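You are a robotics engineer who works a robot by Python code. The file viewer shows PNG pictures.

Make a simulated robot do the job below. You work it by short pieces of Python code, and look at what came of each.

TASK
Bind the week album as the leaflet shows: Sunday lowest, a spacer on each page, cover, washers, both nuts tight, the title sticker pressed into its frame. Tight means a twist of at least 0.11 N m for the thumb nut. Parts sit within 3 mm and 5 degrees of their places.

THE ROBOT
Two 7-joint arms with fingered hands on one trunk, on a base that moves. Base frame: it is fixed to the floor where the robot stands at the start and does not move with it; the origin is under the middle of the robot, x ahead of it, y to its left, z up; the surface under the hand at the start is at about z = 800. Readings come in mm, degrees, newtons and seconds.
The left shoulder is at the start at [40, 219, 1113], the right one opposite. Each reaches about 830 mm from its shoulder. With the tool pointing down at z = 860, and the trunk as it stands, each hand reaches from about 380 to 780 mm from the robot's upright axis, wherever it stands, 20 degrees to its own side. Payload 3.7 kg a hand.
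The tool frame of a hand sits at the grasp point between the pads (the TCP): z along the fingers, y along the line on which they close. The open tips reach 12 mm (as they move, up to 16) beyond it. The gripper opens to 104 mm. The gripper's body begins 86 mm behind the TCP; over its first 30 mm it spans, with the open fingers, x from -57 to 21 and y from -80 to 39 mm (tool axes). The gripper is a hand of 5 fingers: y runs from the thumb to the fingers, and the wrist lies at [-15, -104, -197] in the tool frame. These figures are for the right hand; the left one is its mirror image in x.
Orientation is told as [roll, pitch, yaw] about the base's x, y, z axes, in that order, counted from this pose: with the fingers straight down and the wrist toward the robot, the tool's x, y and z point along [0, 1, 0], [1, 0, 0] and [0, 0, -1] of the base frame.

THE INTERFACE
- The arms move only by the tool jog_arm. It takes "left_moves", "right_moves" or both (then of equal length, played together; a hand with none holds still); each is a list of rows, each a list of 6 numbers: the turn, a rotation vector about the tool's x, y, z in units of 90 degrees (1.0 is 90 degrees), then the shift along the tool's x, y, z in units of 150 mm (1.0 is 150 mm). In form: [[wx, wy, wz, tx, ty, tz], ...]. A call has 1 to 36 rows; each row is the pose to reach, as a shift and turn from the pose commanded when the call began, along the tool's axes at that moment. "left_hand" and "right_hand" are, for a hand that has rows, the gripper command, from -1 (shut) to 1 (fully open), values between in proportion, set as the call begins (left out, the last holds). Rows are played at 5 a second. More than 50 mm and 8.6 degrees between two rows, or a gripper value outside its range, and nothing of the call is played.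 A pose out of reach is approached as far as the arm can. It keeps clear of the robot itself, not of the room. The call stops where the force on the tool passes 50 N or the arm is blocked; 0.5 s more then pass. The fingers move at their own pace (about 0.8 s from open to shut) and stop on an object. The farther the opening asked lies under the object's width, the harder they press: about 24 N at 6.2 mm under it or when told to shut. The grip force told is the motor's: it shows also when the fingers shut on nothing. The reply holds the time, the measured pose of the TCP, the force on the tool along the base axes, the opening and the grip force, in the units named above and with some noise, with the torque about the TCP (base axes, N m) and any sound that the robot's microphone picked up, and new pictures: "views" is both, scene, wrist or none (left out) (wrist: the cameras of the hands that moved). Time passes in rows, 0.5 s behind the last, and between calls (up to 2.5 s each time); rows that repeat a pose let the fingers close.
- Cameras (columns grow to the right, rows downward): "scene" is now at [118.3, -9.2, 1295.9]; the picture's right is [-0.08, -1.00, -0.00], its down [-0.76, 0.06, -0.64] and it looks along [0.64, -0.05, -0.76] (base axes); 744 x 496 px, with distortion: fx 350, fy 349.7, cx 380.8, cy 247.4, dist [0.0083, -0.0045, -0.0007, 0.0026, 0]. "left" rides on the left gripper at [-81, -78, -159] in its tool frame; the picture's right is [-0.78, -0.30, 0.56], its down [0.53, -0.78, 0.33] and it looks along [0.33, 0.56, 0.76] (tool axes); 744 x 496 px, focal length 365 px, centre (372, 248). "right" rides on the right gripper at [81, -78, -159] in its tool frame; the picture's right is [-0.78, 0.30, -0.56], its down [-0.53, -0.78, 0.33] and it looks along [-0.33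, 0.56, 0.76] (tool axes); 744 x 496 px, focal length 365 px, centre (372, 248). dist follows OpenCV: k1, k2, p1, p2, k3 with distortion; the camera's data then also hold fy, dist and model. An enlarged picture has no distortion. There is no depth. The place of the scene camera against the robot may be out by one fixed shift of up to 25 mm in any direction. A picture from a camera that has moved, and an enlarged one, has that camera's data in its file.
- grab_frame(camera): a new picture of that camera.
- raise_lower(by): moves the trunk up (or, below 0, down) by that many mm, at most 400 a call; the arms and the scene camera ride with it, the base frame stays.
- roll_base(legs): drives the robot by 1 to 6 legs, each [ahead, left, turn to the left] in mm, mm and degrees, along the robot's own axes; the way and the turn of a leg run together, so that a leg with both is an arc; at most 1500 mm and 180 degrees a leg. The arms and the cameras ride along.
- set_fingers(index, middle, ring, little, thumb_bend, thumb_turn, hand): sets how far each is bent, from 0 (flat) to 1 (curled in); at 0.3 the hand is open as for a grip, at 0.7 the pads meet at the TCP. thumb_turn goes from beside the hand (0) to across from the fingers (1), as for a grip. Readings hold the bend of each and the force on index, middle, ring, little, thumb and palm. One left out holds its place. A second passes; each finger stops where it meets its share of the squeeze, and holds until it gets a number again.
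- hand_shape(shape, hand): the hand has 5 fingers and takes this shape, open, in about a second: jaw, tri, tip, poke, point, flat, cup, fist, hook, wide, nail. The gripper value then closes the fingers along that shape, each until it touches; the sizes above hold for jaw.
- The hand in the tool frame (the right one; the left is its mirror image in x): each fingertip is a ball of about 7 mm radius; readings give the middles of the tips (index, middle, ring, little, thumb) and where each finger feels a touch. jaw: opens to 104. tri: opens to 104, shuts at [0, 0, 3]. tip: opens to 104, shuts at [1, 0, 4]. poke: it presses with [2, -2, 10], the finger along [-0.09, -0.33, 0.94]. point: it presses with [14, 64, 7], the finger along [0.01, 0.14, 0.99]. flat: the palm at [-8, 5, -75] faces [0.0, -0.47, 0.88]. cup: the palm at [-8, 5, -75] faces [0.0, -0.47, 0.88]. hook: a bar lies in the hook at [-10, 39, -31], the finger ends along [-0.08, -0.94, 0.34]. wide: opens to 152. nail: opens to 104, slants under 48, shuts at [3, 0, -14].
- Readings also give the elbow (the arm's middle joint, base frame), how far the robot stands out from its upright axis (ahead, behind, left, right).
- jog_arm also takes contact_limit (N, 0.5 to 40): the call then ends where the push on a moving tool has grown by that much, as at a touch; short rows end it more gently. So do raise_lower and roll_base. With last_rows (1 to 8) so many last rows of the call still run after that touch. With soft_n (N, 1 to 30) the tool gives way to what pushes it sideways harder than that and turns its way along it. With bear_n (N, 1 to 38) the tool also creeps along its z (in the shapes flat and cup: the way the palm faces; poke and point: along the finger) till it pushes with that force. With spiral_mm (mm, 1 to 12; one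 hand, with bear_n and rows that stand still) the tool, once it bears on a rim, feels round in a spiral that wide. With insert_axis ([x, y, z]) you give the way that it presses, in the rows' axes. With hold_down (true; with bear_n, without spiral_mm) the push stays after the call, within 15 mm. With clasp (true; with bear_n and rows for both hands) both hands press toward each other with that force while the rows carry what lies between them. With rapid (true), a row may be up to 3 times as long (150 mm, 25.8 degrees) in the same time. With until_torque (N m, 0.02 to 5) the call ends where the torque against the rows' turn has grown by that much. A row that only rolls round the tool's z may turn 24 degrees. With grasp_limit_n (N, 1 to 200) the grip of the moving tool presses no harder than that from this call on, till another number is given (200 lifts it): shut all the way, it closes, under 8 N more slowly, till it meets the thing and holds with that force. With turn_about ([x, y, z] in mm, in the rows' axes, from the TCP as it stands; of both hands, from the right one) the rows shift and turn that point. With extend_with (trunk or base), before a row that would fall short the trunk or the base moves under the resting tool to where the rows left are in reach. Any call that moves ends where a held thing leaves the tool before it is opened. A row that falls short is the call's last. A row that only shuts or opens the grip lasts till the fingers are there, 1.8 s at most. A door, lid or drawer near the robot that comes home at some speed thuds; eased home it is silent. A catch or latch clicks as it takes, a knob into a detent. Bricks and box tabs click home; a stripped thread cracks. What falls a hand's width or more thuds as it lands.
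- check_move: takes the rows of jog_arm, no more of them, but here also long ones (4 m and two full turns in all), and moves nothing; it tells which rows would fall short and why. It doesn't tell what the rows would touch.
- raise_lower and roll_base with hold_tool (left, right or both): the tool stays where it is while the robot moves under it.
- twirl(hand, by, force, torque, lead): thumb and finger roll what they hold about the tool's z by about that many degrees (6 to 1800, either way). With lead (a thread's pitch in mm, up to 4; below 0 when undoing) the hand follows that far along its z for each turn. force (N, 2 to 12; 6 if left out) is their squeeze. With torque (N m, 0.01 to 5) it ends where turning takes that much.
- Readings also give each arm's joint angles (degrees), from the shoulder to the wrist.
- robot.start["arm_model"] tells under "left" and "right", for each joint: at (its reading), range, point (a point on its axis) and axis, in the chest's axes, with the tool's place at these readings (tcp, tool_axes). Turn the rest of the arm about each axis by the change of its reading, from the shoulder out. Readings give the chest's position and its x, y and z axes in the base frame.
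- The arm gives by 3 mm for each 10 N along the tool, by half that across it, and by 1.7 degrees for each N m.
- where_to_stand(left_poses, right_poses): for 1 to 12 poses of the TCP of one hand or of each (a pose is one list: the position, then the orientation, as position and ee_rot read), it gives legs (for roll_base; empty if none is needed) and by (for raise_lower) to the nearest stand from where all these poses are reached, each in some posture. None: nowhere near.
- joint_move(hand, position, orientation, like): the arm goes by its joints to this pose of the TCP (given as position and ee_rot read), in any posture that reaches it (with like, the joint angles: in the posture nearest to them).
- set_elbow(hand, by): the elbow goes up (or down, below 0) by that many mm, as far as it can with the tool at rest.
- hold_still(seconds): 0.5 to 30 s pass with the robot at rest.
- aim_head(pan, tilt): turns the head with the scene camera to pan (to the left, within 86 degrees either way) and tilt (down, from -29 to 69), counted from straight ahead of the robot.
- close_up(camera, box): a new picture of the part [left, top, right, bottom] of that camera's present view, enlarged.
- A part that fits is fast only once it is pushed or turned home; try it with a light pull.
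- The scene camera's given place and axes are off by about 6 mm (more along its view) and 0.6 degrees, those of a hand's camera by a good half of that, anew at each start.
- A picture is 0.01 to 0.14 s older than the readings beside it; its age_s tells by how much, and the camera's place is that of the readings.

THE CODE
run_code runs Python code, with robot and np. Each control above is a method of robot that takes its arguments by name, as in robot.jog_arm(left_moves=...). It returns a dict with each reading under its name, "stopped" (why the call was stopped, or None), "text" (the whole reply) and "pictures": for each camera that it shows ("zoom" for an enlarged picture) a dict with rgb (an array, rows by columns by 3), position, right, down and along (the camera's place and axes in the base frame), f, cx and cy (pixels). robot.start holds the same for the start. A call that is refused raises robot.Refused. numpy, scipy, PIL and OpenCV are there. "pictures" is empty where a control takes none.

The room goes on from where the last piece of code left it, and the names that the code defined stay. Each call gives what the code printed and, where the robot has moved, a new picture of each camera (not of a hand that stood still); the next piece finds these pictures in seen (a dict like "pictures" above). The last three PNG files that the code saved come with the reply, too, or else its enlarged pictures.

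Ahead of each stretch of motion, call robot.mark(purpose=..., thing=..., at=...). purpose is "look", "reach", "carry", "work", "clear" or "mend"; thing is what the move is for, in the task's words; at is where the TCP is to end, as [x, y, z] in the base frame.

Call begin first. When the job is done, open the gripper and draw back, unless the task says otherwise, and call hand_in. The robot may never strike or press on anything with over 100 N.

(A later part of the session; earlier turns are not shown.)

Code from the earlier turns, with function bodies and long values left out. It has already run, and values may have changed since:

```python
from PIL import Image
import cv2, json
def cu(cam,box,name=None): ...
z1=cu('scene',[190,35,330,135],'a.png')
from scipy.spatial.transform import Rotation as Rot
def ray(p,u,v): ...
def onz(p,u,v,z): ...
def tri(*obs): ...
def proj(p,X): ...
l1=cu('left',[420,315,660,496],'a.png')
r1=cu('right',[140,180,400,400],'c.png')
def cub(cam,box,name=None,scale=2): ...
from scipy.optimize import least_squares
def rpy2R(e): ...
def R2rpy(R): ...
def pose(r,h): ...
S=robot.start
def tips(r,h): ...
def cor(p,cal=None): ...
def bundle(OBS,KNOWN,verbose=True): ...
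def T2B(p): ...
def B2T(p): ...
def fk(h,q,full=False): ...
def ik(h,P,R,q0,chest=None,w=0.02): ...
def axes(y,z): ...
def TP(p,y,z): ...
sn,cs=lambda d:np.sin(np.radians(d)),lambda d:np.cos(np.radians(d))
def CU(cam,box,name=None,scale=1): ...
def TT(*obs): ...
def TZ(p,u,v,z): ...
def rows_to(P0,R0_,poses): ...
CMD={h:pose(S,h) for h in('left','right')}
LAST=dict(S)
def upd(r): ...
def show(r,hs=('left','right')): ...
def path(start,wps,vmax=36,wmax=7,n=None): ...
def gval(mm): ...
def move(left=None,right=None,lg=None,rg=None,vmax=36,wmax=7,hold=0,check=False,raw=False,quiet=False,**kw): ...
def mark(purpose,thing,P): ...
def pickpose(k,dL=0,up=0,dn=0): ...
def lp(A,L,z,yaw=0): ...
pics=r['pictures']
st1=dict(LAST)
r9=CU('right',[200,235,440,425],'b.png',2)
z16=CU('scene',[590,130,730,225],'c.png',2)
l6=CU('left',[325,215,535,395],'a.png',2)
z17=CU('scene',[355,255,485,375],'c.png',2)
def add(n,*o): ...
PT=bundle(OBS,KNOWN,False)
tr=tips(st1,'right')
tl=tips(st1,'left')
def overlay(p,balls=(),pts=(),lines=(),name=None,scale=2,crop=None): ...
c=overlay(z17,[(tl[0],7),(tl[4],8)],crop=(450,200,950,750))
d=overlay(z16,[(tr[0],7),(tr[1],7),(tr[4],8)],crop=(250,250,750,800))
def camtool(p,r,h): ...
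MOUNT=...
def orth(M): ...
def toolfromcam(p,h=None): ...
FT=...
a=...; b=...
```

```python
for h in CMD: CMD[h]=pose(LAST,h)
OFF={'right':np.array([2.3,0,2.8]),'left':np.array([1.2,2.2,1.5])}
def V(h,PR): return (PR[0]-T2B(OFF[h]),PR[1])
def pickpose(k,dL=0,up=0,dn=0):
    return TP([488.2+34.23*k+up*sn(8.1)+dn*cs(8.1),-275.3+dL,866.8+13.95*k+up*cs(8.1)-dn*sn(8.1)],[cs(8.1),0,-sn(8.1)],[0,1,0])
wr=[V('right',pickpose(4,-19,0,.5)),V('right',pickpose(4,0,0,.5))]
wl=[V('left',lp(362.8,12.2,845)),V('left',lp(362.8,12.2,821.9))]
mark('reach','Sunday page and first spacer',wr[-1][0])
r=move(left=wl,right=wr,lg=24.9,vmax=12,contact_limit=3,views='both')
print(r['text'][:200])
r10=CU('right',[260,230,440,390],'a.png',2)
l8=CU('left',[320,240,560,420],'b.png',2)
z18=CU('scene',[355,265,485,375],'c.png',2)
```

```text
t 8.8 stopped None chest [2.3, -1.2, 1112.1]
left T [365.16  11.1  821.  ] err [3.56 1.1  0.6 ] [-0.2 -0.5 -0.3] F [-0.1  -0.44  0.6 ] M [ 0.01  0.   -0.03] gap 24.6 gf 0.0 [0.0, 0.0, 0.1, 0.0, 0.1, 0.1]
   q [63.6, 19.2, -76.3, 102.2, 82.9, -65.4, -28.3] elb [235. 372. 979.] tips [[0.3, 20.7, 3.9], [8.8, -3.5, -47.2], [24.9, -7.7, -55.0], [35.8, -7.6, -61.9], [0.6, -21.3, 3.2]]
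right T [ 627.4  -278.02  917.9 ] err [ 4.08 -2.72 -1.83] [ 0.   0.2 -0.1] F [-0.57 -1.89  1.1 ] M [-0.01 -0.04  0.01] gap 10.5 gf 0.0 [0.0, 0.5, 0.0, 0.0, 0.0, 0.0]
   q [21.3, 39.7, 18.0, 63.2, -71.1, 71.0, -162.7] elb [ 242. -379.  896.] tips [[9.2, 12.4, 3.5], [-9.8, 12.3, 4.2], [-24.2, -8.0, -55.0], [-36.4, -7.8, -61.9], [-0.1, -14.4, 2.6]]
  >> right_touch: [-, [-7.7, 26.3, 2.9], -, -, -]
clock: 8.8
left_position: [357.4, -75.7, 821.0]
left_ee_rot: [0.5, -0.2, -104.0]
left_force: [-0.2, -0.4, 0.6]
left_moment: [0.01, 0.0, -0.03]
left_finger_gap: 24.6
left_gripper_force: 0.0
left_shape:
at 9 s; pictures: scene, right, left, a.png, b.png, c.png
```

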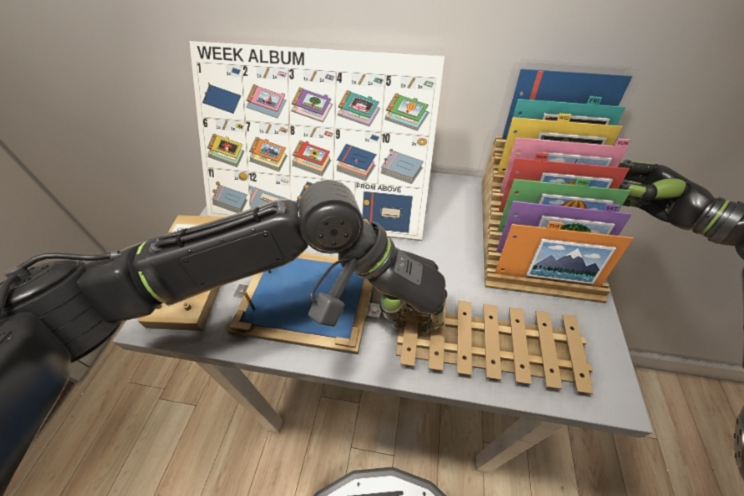

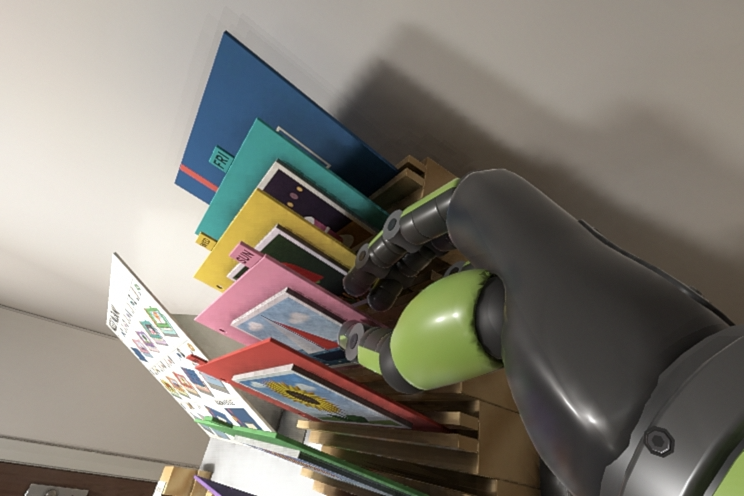

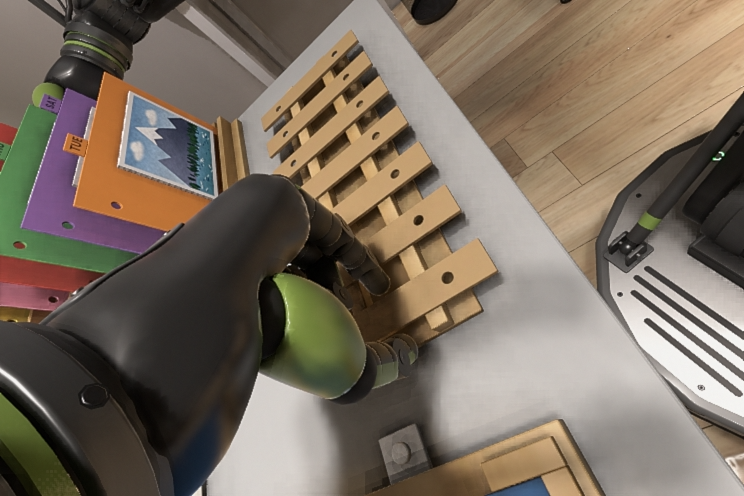

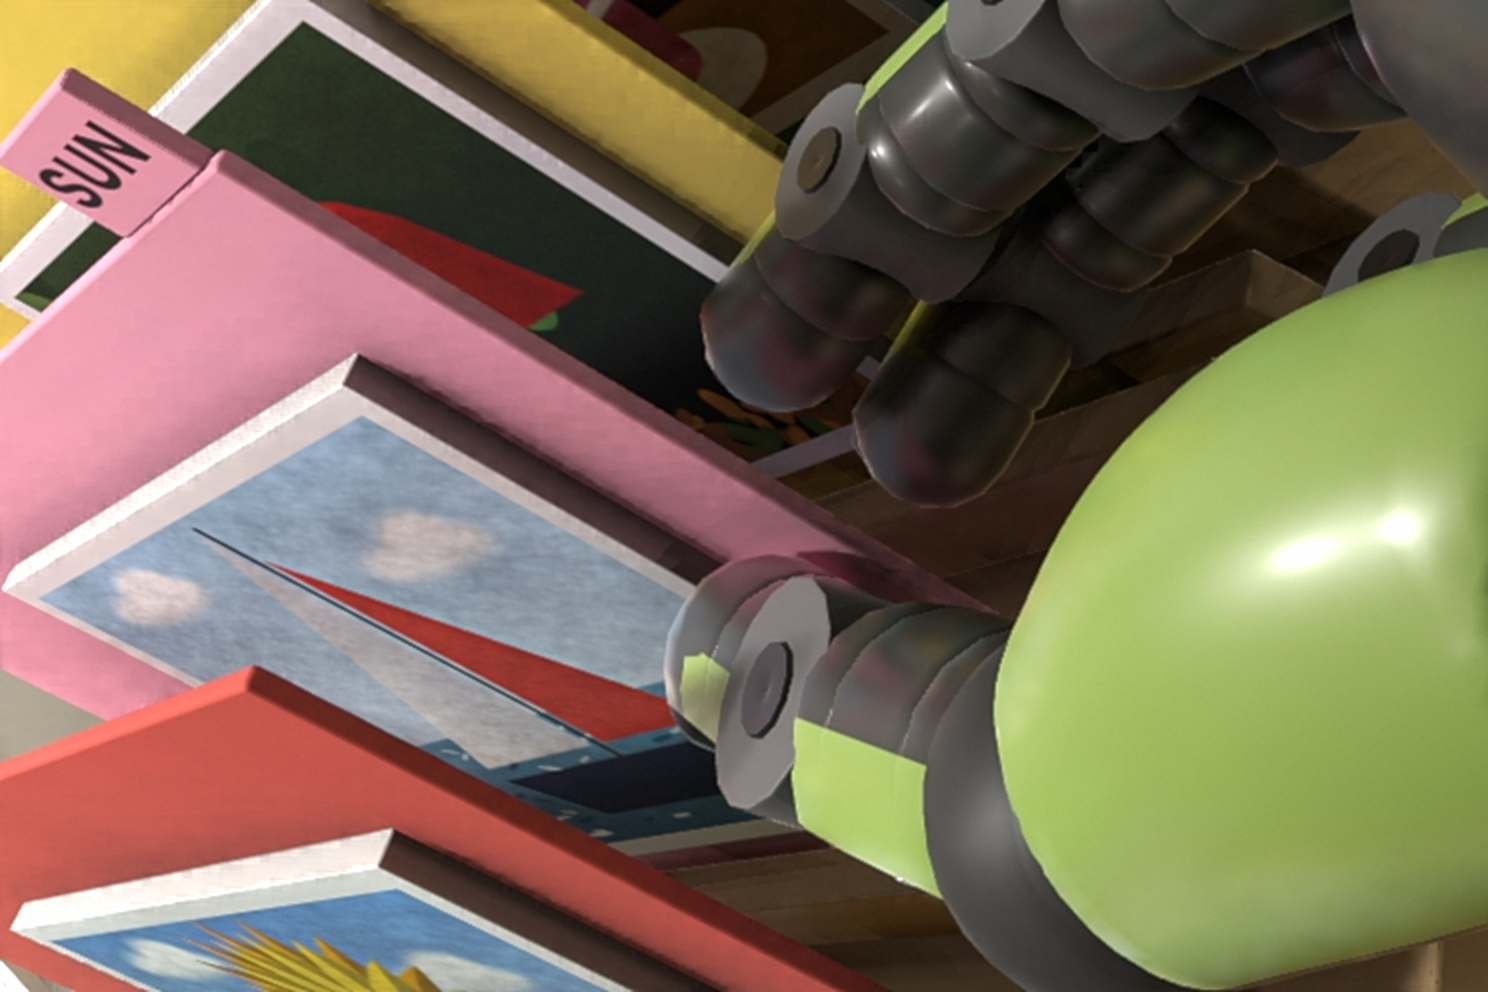

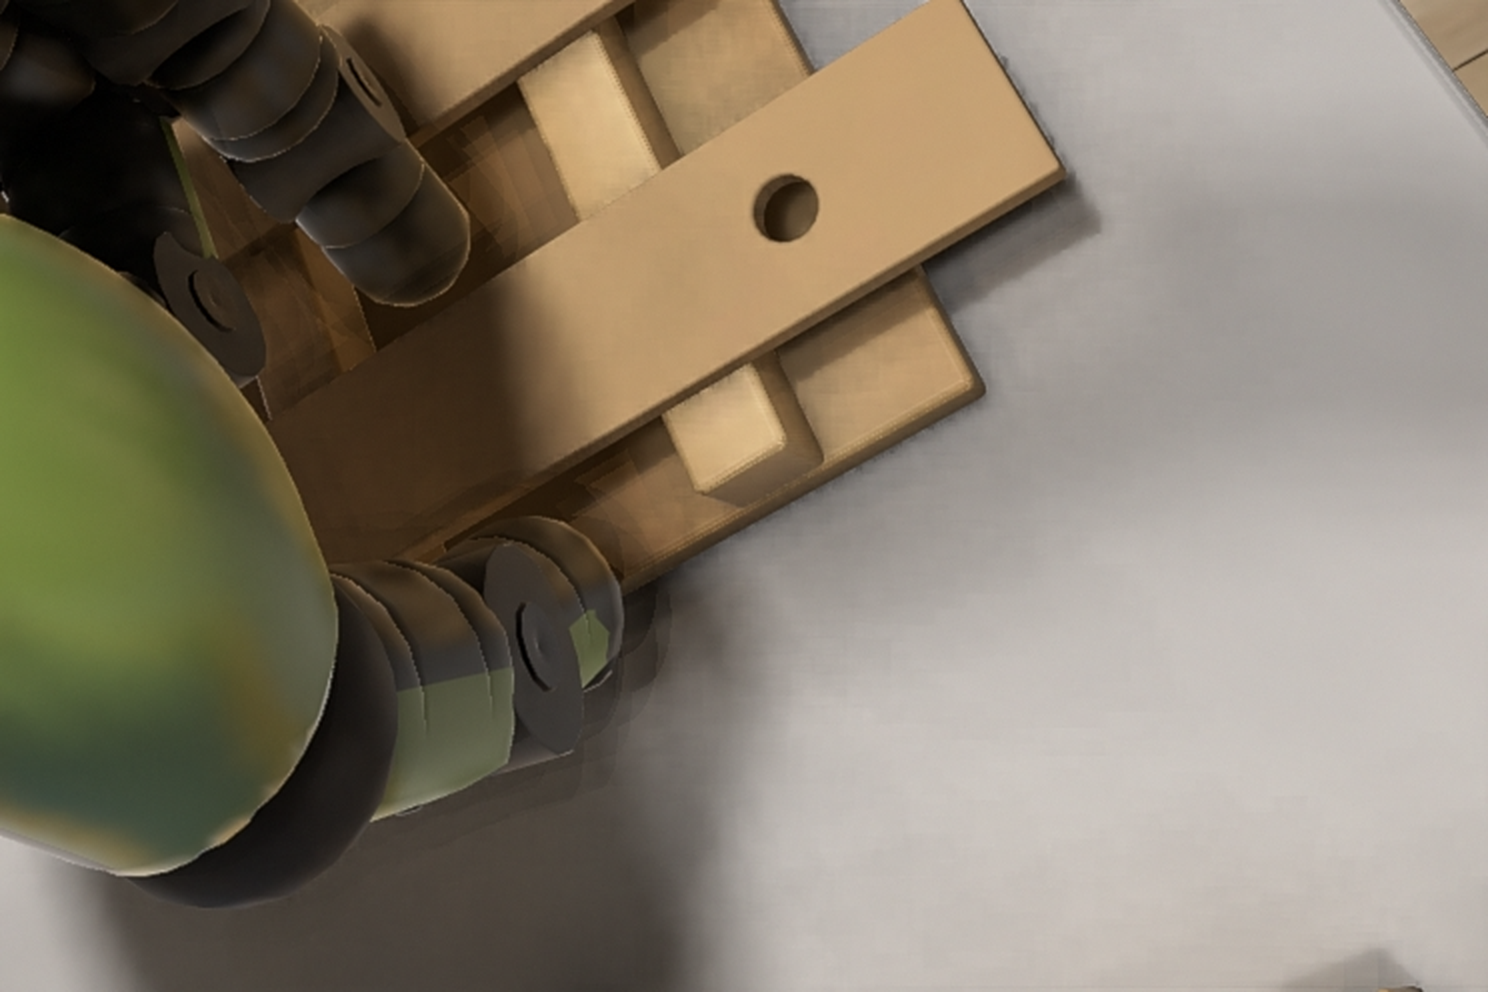

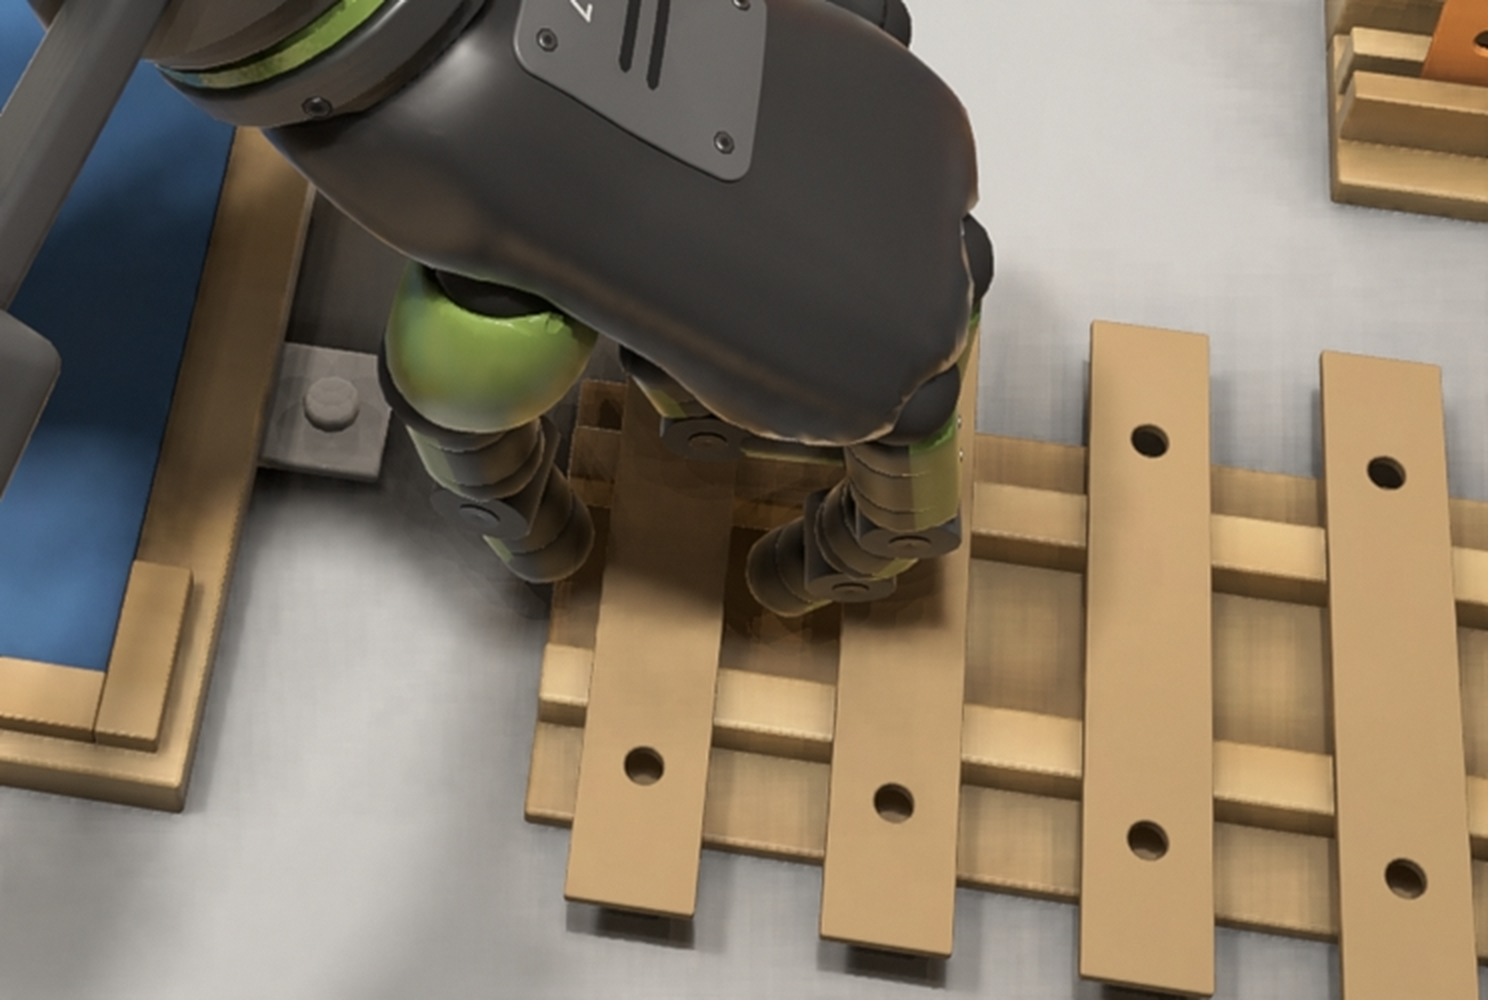

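```python
st2=dict(LAST)
for h,p0,p1,p2 in(('right',r9,r10,r['pictures']['right']),('left',l6,l8,r['pictures']['left'])):
    print(h,'camtool st1',B2T(toolfromcam(p0)[0]),B2T(toolfromcam(pics[h])[0]),'st2',B2T(toolfromcam(p1)[0]),B2T(toolfromcam(p2)[0]),B2T(toolfromcam(seen[h],h)[0]),'reported',B2T(st1[h+'_position']),B2T(st2[h+'_position']))
print('kTR',proj(cor(r10),PT['kTR'])*2,(215,153),'kph',proj(cor(r10),PT['kphTR'])*2,(344,383),'rTR',proj(cor(r10),PT['rTR'])*2,(248,668))
print('s1n',proj(cor(l8),PT['s1n'])*2,(786,208),proj(cor(z18),PT['s1n'])*2,(644,765))
print(z18['position'],z18['along'],st2['robot x, y, heading'],st2['chest axes'])
print(TT((l8,408/2,243/2),(z18,788/2,575/2)),TT((l8,545/2,592/2),(z18,548/2,537/2)))
```

```text
right camtool st1 [ 612.75 -301.8   933.09] [ 612.75 -301.8   933.09] st2 [ 625.19 -276.1   920.65] [ 625.19 -276.1   920.65] [ 625.19 -276.1   920.65] reported [ 613.35 -303.16  929.2 ] [ 627.4  -278.02  917.9 ]
left camtool st1 [357.77  11.95 868.65] [357.77  11.95 868.65] st2 [364.07  12.27 821.45] [364.07  12.27 821.45] [364.07  12.27 821.45] reported [357.84   8.18 868.9 ] [365.16  11.1  821.  ]
kTR [192.91 147.08] (215, 153) kph [323.32 374.68] (344, 383) rTR [224.01 662.01] (248, 668)
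s1n [799.24 223.96] (786, 208) [643.81 765.32] (644, 765)
[ 118.9   -9.9 1295.4] [ 0.64 -0.05 -0.77] [2.8, -2.2, -0.0] [[1.0, 0.0, -0.0016], [0.0001, 1.0, 0.0019], [0.0016, -0.0019, 1.0]]
(array([364.13,  -7.89, 821.  ]), array([0.65, 0.65])) (array([362.74,  31.6 , 823.49]), array([0.06, 0.06]))
at 9 s; pictures: none, as the robot has not moved
```

```python
def pnp(obs,sp=2.5,sr=.25):
    # obs: (pic,u,v,X) all from one camera pose; returns world-frame correction applied on top of cor()
    def ap(q,x):
        q=dict(q);Rx=Rot.from_rotvec(np.radians(x[3:])).as_matrix();q['position']=q['position']+x[:3]
        for k in('right','down','along'): q[k]=Rx@q[k]
        return q
    Q=[cor(o[0]) for o in obs]
    f=lambda x:np.r_[np.concatenate([proj(ap(q,x),o[3])-o[1:3] for q,o in zip(Q,obs)]),x[:3]/sp,x[3:]/sr]
    s=least_squares(f,np.zeros(6),loss='soft_l1')
    return s.x,s.fun[:-6].reshape(-1,2),lambda p:ap(cor(p),s.x)
def incam(q,X): return np.array([q['right'],q['down'],q['along']])@(X-q['position'])
def fromcam(q,x): return q['position']+np.array([q['right'],q['down'],q['along']]).T@x
rf=r['pictures']['right']
o=[(r10,215/2,153/2,PT['kTR']),(r10,344/2,383/2,PT['kphTR']),(r10,248/2,668/2,PT['rTR']),(r10,377/2,868/2,PT['rphTR']),(r10,64/2,71/2,PT['ktab']),
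   (rf,224.5,31.5,PT['cTR']),(rf,175,183,PT['cTL']),(rf,256,118.5,PT['tTR']),(rf,195,319,PT['kTL']),(rf,113,253,PT['lfTR'])]
x,res,C=pnp(o);print(B2T(x[:3]),x[3:],res.round(1).ravel())
TIPC={}
for i,a,b in FT['right']:
    X,_=tri((cor(a[0]),a[1]/2,a[2]/2),(cor(b[0]),b[1]/2,b[2]/2));TIPC[i]=incam(cor(r9),X)
    W=fromcam(C(r10),TIPC[i]);Pp,Rp=pickpose(4)
    print(i,B2T(W),'in ideal grasp frame',Rp.T@(W-Pp))
```

```text
[0.14 0.82 1.5 ] [ 0.02  0.03 -0.05] [-0.2  1.  -0.4 -0.5 -0.2  1.4  0.3 -1.5  0.3 -0.3  0.4 -0.2 -0.2  0.2  0.9 -1.  -0.6  0.5  0.7  0.5]
0 [ 641.22 -273.69  928.35] in ideal grasp frame [ 7.96 15.13  1.61]
1 [ 639.05 -274.21  911.34] in ideal grasp frame [-9.19 15.37  1.09]
4 [ 614.68 -272.53  923.11] in ideal grasp frame [ -0.97 -10.4    2.77]
at 9 s; pictures: none, as the robot has not moved
```

```python
lf=r['pictures']['left']
l9=CU('left',[250,20,500,290],'a.png',2)
def find_hole(p,X,rad=3.3,nrm=(0,0,1),q=None,search=3.0,dbg=False):
    # fit circle (3D, radius rad, normal nrm) to the strongest edge near X; returns pixel of centre, score
    q=q or cor(p);n=np.array(nrm,float);a=np.cross(n,[1,0.3,0.1]);a/=np.linalg.norm(a);b=np.cross(n,a)
    th=np.linspace(0,2*np.pi,48,endpoint=False)[:,None];ring=np.cos(th)*a+np.sin(th)*b
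    c=proj(q,X);ppm=np.linalg.norm(proj(q,X+rad*ring)-c,axis=1).max()/rad
    im=cv2.GaussianBlur(p['rgb'].astype(np.float32),(0,0),0.7)
    dr=1.2/ppm
    ro=proj(q,X+(rad+dr)*ring);ri=proj(q,X+(rad-dr)*ring)
    def sc(ds):
        def smp(P):
            M=(P[None]+ds[:,None]-0.5).astype(np.float32);return cv2.remap(im,M[...,0],M[...,1],cv2.INTER_LINEAR)
        return np.sqrt(np.linalg.norm(smp(ro)-smp(ri),axis=2)+1).mean(1)
    g=np.arange(-search*ppm,search*ppm,0.7);ds=np.array(np.meshgrid(g,g)).reshape(2,-1).T
    s=sc(ds);d=ds[s.argmax()]
    g=np.arange(-1,1.01,.1);ds=d+np.array(np.meshgrid(g,g)).reshape(2,-1).T;s=sc(ds)
    return c+ds[s.argmax()],s.max()
o=[]
for n in('s1n','s2n','s3n','s4n','s5n','s6n','s7n','s7f','s6f'):
    uv,s=find_hole(l9,PT[n]);print(n,uv*2,round(s,1),(uv-proj(cor(l9),PT[n])));o.append((l9,uv[0],uv[1],PT[n]))
o+=[(l8,786/2,208/2,PT['s1n']),(l8,1062/2,168/2,PT['s1NL']),(lf,104,72,PT['oTR']),(lf,117,205,PT['oHT']),(lf,68,225.5,PT['pHT']),(lf,402,451,PT['screw'])]
x,res,C=pnp(o);print(B2T(x[:3]),x[3:],res.round(1).ravel())
print(B2T(tri((C(l8),408/2,243/2),(cor(z18),788/2,575/2))[0]),B2T(tri((C(l8),545/2,592/2),(cor(z18),548/2,537/2))[0]))
for i,a,b in FT['left']:
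    X,_=tri((cor(a[0]),a[1]/2,a[2]/2),(cor(b[0]),b[1]/2,b[2]/2));print(i,B2T(fromcam(C(l8),incam(cor(l6),X))))
```

```text
s1n [1010.36  947.04] 11.9 [-4.66 -5.26]
s2n [903.5  735.47] 12.1 [-4.58 -4.98]
s3n [817.53 565.61] 11.3 [-4.4 -4.1]
s4n [746.94 425.98] 9.8 [-4.26 -3.56]
s5n [687.9  308.95] 8.7 [-4.32 -4.02]
s6n [637.55 209.57] 9.3 [-4.38 -3.78]
s7n [594.43 124.1 ] 8.9 [-3.92 -3.62]
s7f [388.92 325.65] 9.2 [-4.33 -3.33]
s6f [414.63 418.67] 9.4 [-4.12 -3.22]
[ 0.07  0.83 -0.3 ] [ 0.3   0.01 -0.08] [ 0.3  0.2  0.3  0.5  0.2 -0.   0.  -0.3  0.   0.2  0.   0.  -0.5 -0.1 -0.  -0.1 -0.1 -0.2  0.   0.4 -0.1 -0.8  0.9  0.2 -0.6  0.   0.4 -0.2 -1.
  0.2]
[365.52  -8.06 817.43] [364.56  31.75 819.18]
0 [364.95  -8.24 819.3 ]
4 [364.99  34.22 819.45]
at 9 s; pictures: a.png
```

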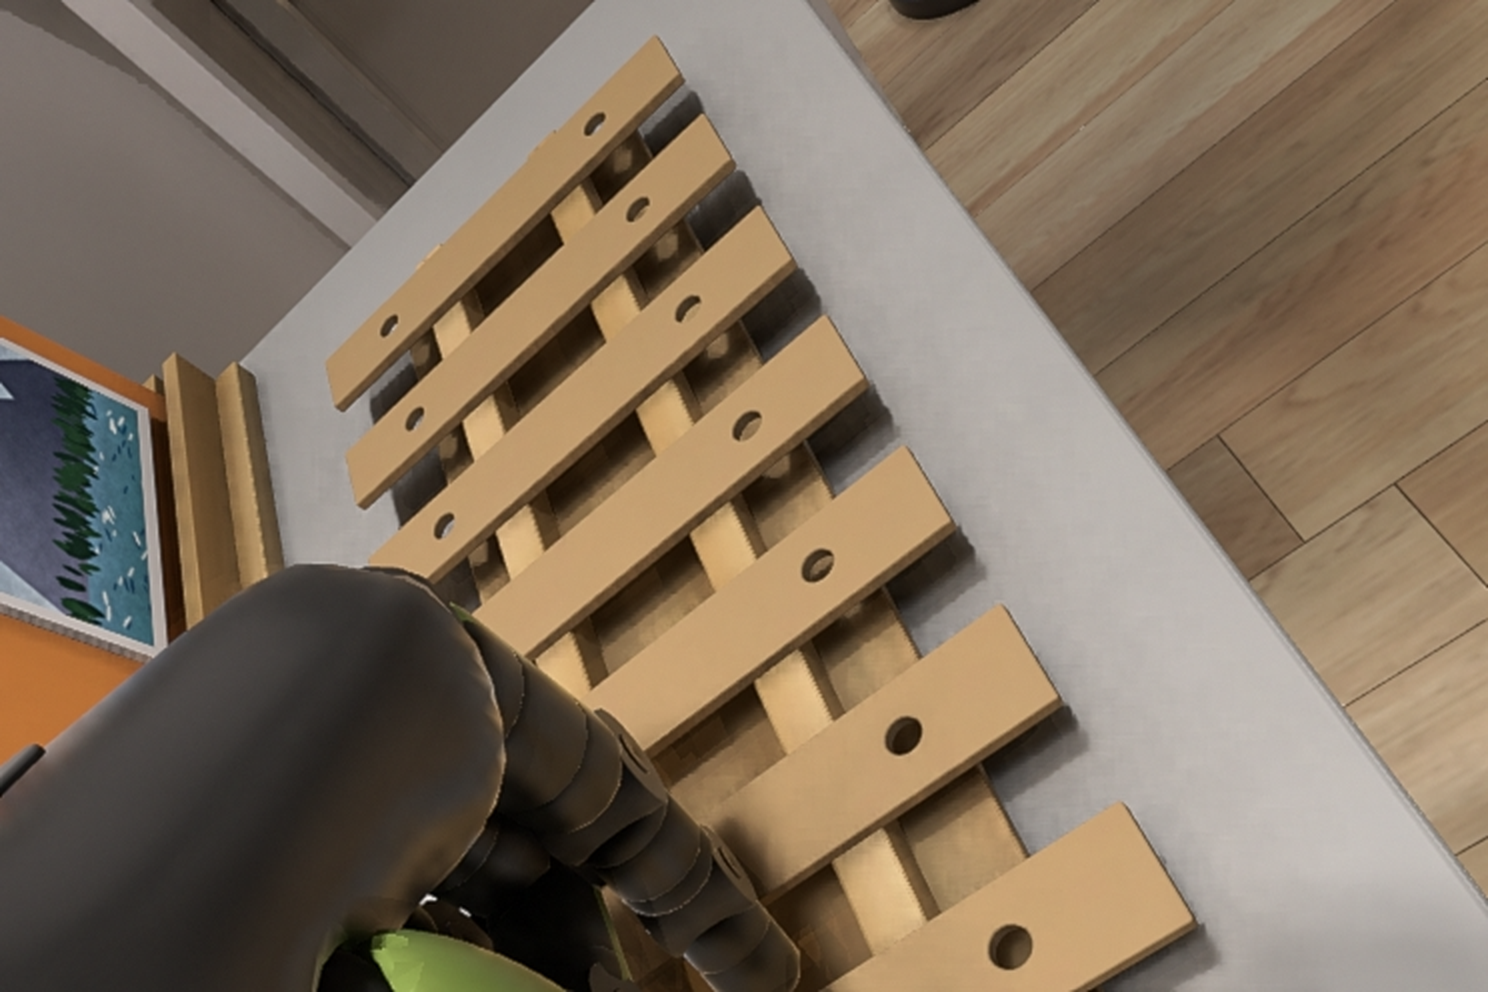

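```python
def sh(h,dT=(0,0,0),rot=(0,0,0),about=None,base=None):
    P,R=base or CMD[h];Rx=Rot.from_rotvec(np.radians(T2B(rot))).as_matrix()
    c=P if about is None else about
    return (c+Rx@(P-c)+T2B(dT),Rx@R)
def sht(h,d,base=None):
    P,R=base or CMD[h];return (P+R@np.array(d,float),R)
r=move(left=[sh('left',(-2,0,0))],right=[sht('right',(0,-2.9,1.5))],raw=True,quiet=True)
mark('reach','Sunday page',CMD['right'][0])
r=move(right=[CMD['right']]*2,raw=True,rg=0,grasp_limit_n=16)
mark('reach','spacer',CMD['left'][0])
r=move(left=[CMD['left']]*2,raw=True,lg=0,grasp_limit_n=8)
r11=CU('right',[180,220,440,400],'a.png',2)
l10=CU('left',[320,225,560,405],'b.png',2)
```

```text
t 10.4 stopped None chest [0.8, -0.7, 1111.3]
right T [ 622.73 -274.52  920.  ] err [ 2.29 -0.72 -0.14] [-0.2   0.2   0.03] F [-1.52  1.17  1.6 ] M [0.02 0.03 0.01] gap 1.5 gf 15.7 [6.6, 5.8, 0.1, 0.1, 13.9, 0.1]
   q [20.3, 39.5, 18.4, 64.7, -71.0, 70.6, -162.1] elb [ 237. -382.  890.] tips [[7.5, 4.2, 3.6], [-8.9, 5.4, 3.5], [-25.5, -7.3, -58.3], [-35.6, -8.0, -63.9], [0.0, -6.1, 2.1]]
  >> right_touch: [[8.3, 0.7, 3.5], [-8.5, 1.8, 2.4], -, -, [0.0, -0.8, 2.0]]
t 11.9 stopped None chest [0.7, -0.7, 1111.3]
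left T [362.53  13.03 820.  ] err [ 2.93  3.03 -0.4 ] [-0.2 -0.5 -0.3] F [0.49 0.12 0.4 ] M [-0.02 -0.01  0.01] gap 18.5 gf 8.2 [7.2, 0.1, 0.1, 0.0, 7.1, 0.0]
   q [63.4, 19.4, -76.4, 102.7, 82.6, -65.3, -28.1] elb [234. 371. 980.] tips [[-1.3, 15.8, 3.6], [8.6, -3.2, -54.7], [24.5, -7.0, -61.7], [36.5, -6.8, -67.0], [0.1, -14.4, 3.3]]
  >> left_touch: [[-2.0, 11.1, 3.3], -, -, -, [0.6, -9.2, 2.8]]
  >> right_touch: [[7.8, 1.3, 4.0], [-7.4, 0.7, 3.2], -, -, [-0.6, -0.8, 1.4]]
at 12 s; pictures: scene, right, left, a.png, b.png
```

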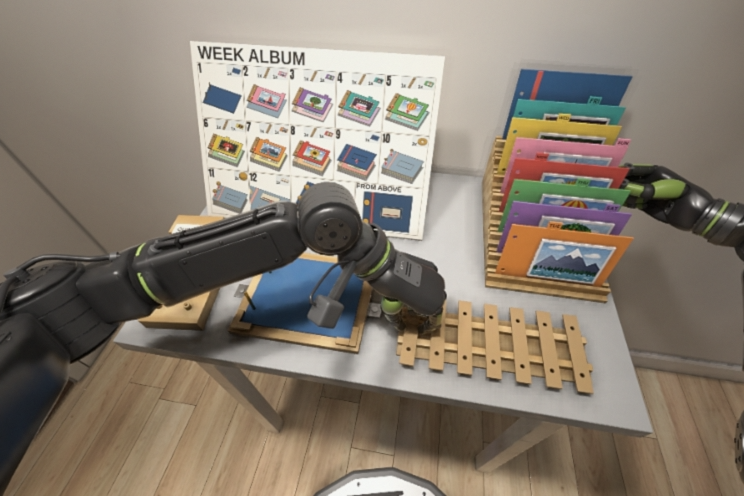

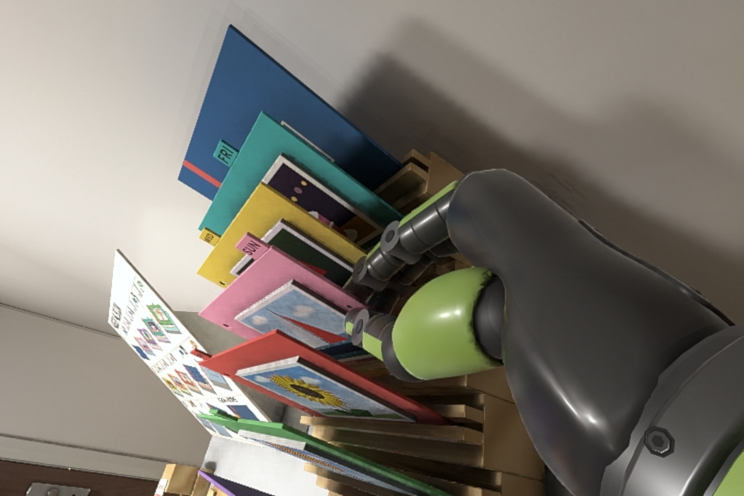

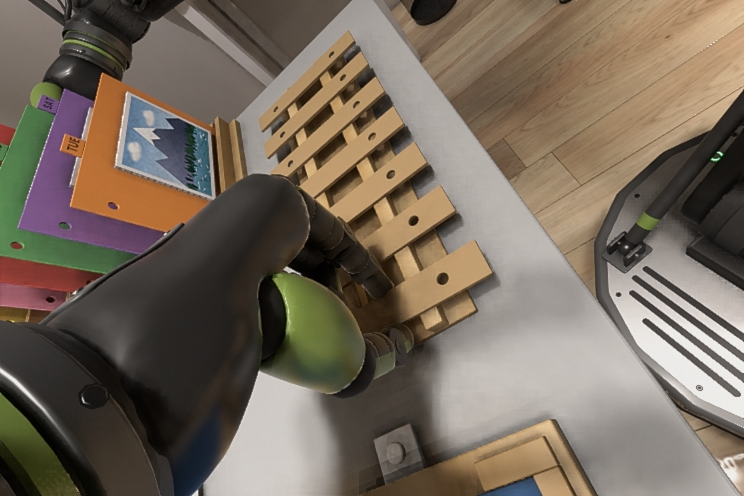

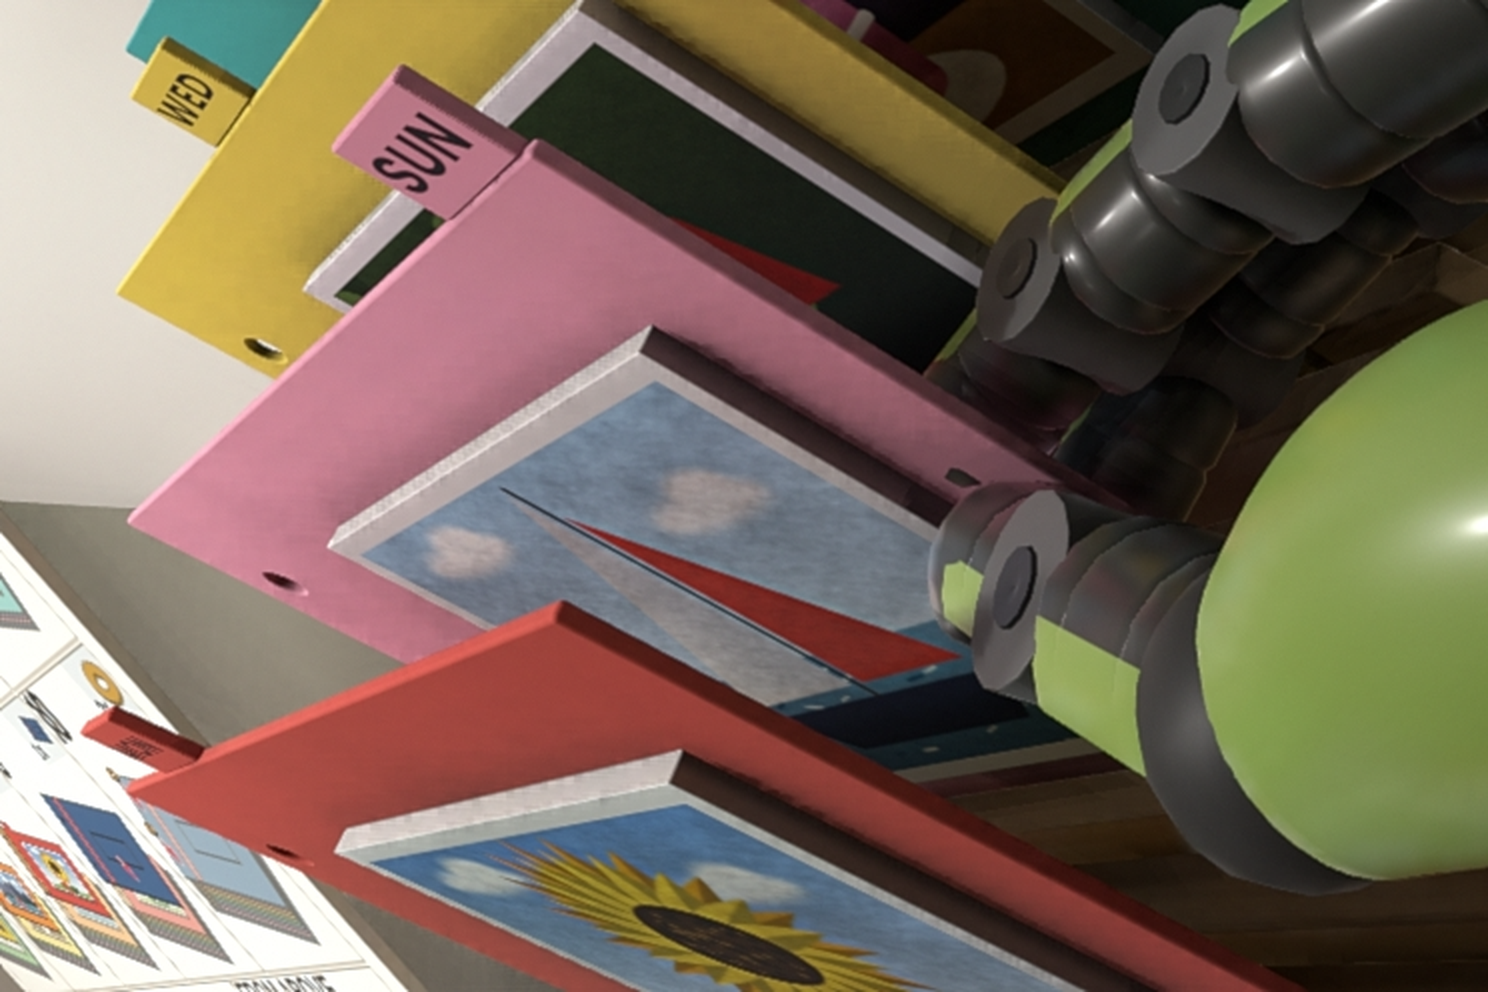

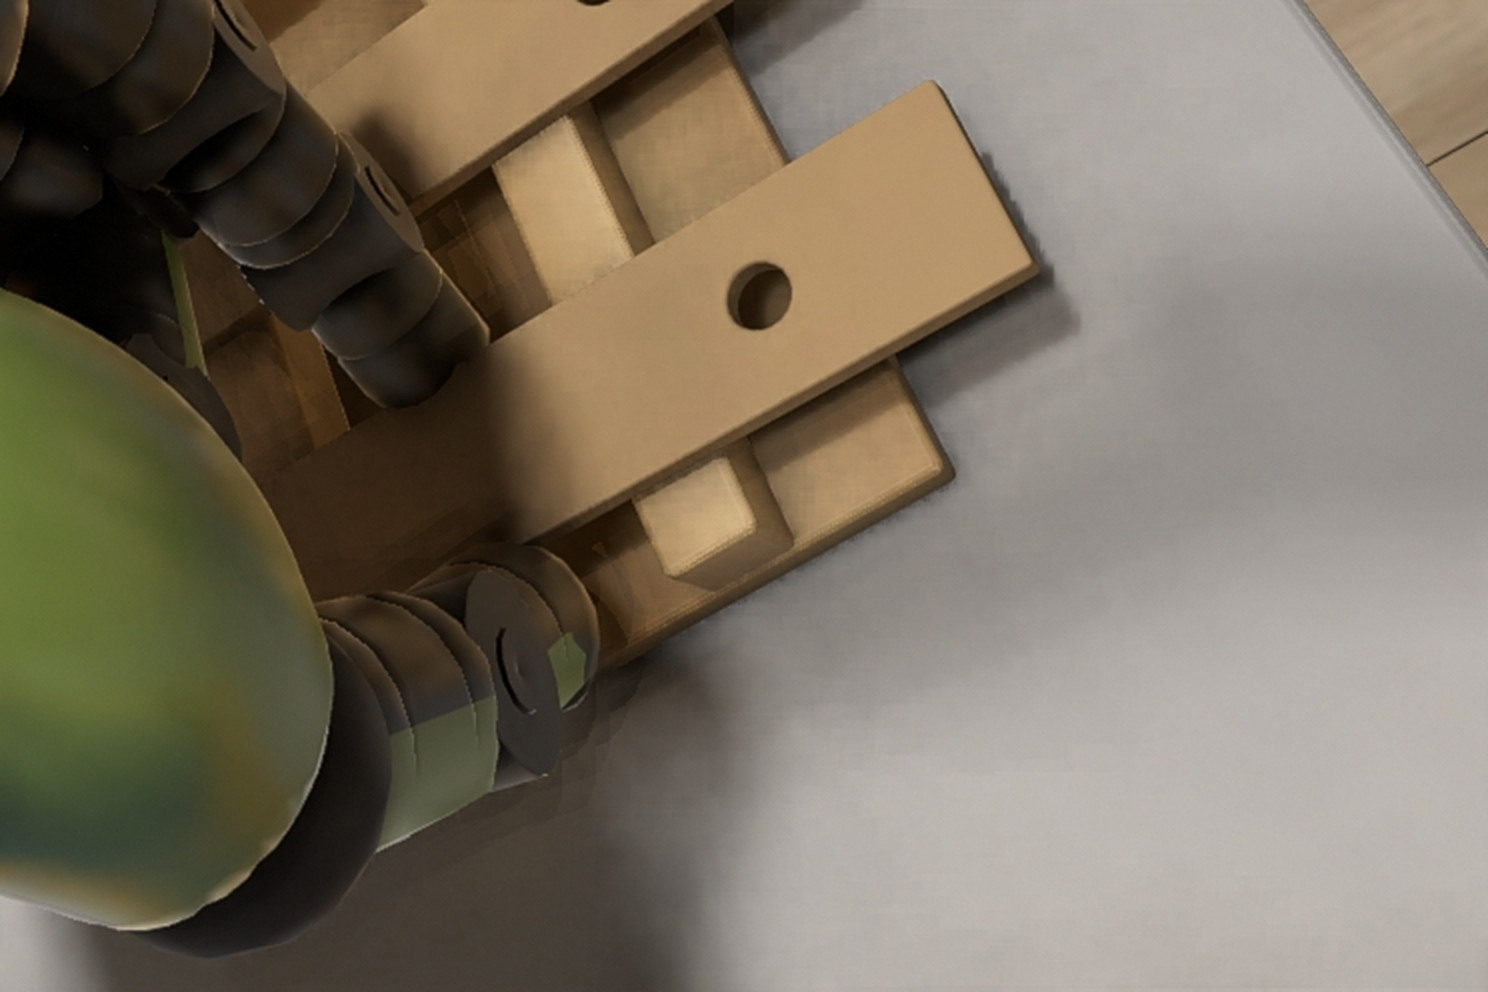

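```python
GR=CMD['right']
def rp(A,L,z,pitch,tilt):
    # pitch: 0 page upright, 90 flat ; tilt: hole end lower
    y=np.array([cs(pitch),0,-sn(pitch)]);z_=np.array([0,cs(tilt),0])+sn(tilt)*y
    return TP([A,L,z],y*cs(tilt)-sn(tilt)*np.array([0,1,0]),z_)
PN,PF=B2T(PT['pnt']),B2T(PT['pft']);PM=(PN+PF)/2;print(PM)
TILT=10
def hover(dz,hz=151.1): return rp(PM[0],PM[1]-hz*cs(TILT),PM[2]+dz+hz*sn(TILT),90,TILT)
WAIT=lp(445,345,935)
mark('carry','Sunday page',hover(12)[0])
r=move(right=[sht('right',(128,0,0))],left=[sh('left',(0,4,75))],vmax=26)
wr=[rp(540,-195,1040,42,2),rp(425,10,968,82,7),V('right',hover(14))]
wl=[lp(385,130,945),lp(425,280,945),WAIT]
move(left=wl,right=wr,check=True)
```

```text
[391.24 256.7  863.22]
t 13.7 stopped None chest [1.7, -2.8, 1111.1]
left T [362.4  16.5 895.3] err [ 2.8  2.5 -0.1] [-0.2 -0.5 -0.3] F [-0.43  0.51 -0.8 ] M [ 0.01  0.01 -0.01] gap 17.8 gf 7.7 [7.2, 0.0, 0.0, 0.0, 7.0, 0.0]
   q [70.3, 19.5, -70.9, 106.0, 88.8, -71.6, -23.3] elb [ 248.  377. 1019.] tips [[-0.4, 15.8, 4.2], [7.8, -2.4, -57.7], [24.9, -4.7, -64.7], [37.5, -5.9, -70.9], [0.1, -14.4, 3.3]]
right T [ 642.13 -275.97 1047.2 ] err [ 3.65 -2.17  0.34] [-0.3   0.1   0.04] F [ 1.    0.14 -0.6 ] M [0. 0. 0.] gap 0.5 gf 16.1 [6.3, 6.7, 0.1, 0.0, 13.2, 0.0]
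   q [31.4, 47.0, 14.0, 70.4, -73.6, 70.5, -144.8] elb [ 269. -401.  941.] tips [[7.4, 4.5, 3.7], [-8.2, 4.5, 3.4], [-25.3, -4.0, -66.3], [-37.2, -5.2, -70.3], [-0.4, -6.3, 1.8]]
  >> left_touch: [[-0.1, 10.9, 3.3], -, -, -, [-0.4, -8.7, 2.7]]
  >> right_touch: [[8.2, 0.5, 4.6], [-8.5, 1.2, 1.6], -, -, [0.1, -0.9, 1.9]]
17 every row is in reach
left fingertips at the last pose, as now bent (base frame): [[515.0, 215.0, 929.0], [527.0, 230.0, 991.0], [544.0, 229.0, 998.0], [556.0, 227.0, 1004.0], [522.0, 245.0, 930.0]]
right fingertips at the last pose, as now bent (base frame): [[415.0, 12.0, 895.0], [399.0, 15.0, 895.0], [366.0, -45.0, 916.0], [355.0, -46.0, 918.0], [407.0, 14.0, 906.0]]
at 14 s; pictures: scene, right, left
```

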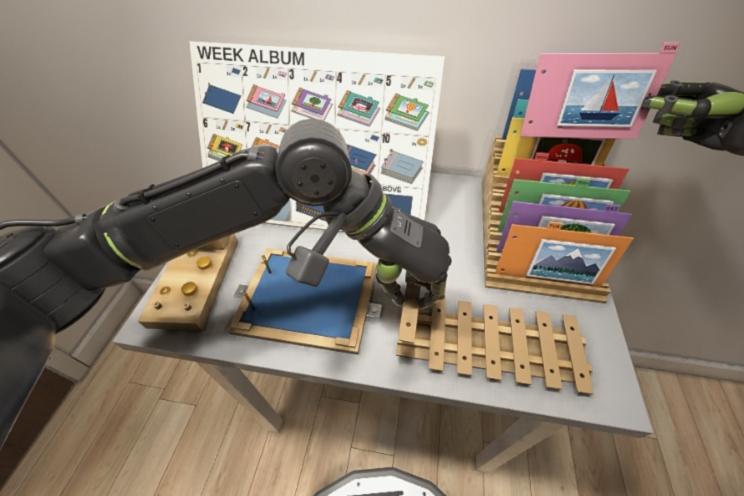

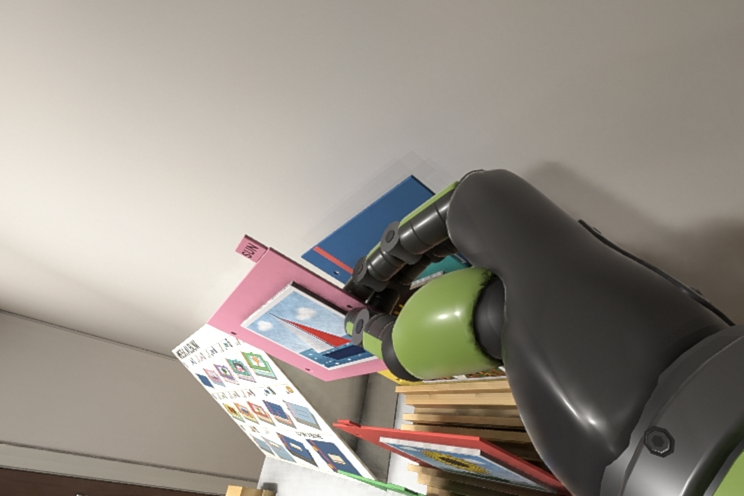

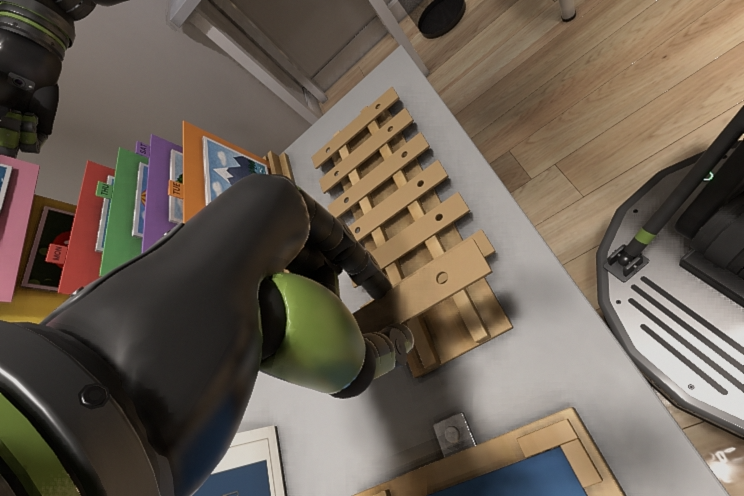

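```python
OFF={'right':np.array([4.6,-1.9,1.5]),'left':np.array([3.4,2.3,1.5])}
wr=[rp(540,-195,1040,42,2),rp(425,10,968,82,7),V('right',hover(14))]
n=17;a=path(CMD['left'],wl,n=n);b=path(CMD['right'],wr,n=n)
gap=[B2T(x[0])[1]-45-B2T(y[0]+y[1][:,2]*161)[1] for x,y in zip(a,b)];print(np.round(gap))
assert min(gap)>20
r=move(left=wl,right=wr,views='both')
z19=CU('scene',[205,215,345,325],'a.png',2)
l11=CU('left',[370,90,580,290],'b.png',2)
r12=CU('right',[170,290,370,420],'c.png',2)
```

```text
[ 86.  92.  97. 100. 102. 100.  96.  89.  81.  74.  66.  58.  50.  44.  38.  34.  32.]
t 18.3 stopped None chest [3.1, 0.9, 1112.7]
left T [449.25 346.77 933.1 ] err [ 4.25  1.77 -1.9 ] [-0.  -0.2 -0.3] F [-0.36 -0.19 -0.1 ] M [-0.01 -0.04 -0.03] gap 17.8 gf 8.3 [7.1, 0.0, 0.0, 0.0, 7.0, 0.0]
   q [75.7, 41.3, -59.1, 68.4, 108.5, -97.4, -74.9] elb [ 178.  470. 1061.] tips [[-0.4, 15.8, 4.2], [7.8, -2.4, -57.7], [24.9, -4.7, -64.7], [37.5, -5.9, -70.9], [0.1, -14.4, 3.3]]
right T [391.9  108.71 902.4 ] err [ 5.27 -1.09  0.44] [ 0.2   0.03 -0.2 ] F [-0.96  1.   -0.1 ] M [-0.02 -0.    0.  ] gap 0.5 gf 16.6 [6.6, 6.6, 0.0, 0.0, 12.9, 0.0]
   q [36.7, 32.4, -42.2, 124.1, -114.5, 78.1, -11.3] elb [ 298. -317.  903.] tips [[7.4, 4.5, 3.7], [-8.2, 4.5, 3.4], [-25.3, -4.0, -66.3], [-37.2, -5.2, -70.3], [-0.4, -6.3, 1.8]]
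  >> left_touch: [[0.1, 10.8, 3.8], -, -, -, [-0.1, -8.6, 3.3]]
  >> right_touch: [[7.8, 0.5, 4.3], [-8.2, 1.1, 3.4], -, -, [-0.8, -0.6, 1.9]]
at 18 s; pictures: scene, right, left, a.png, b.png, c.png
```

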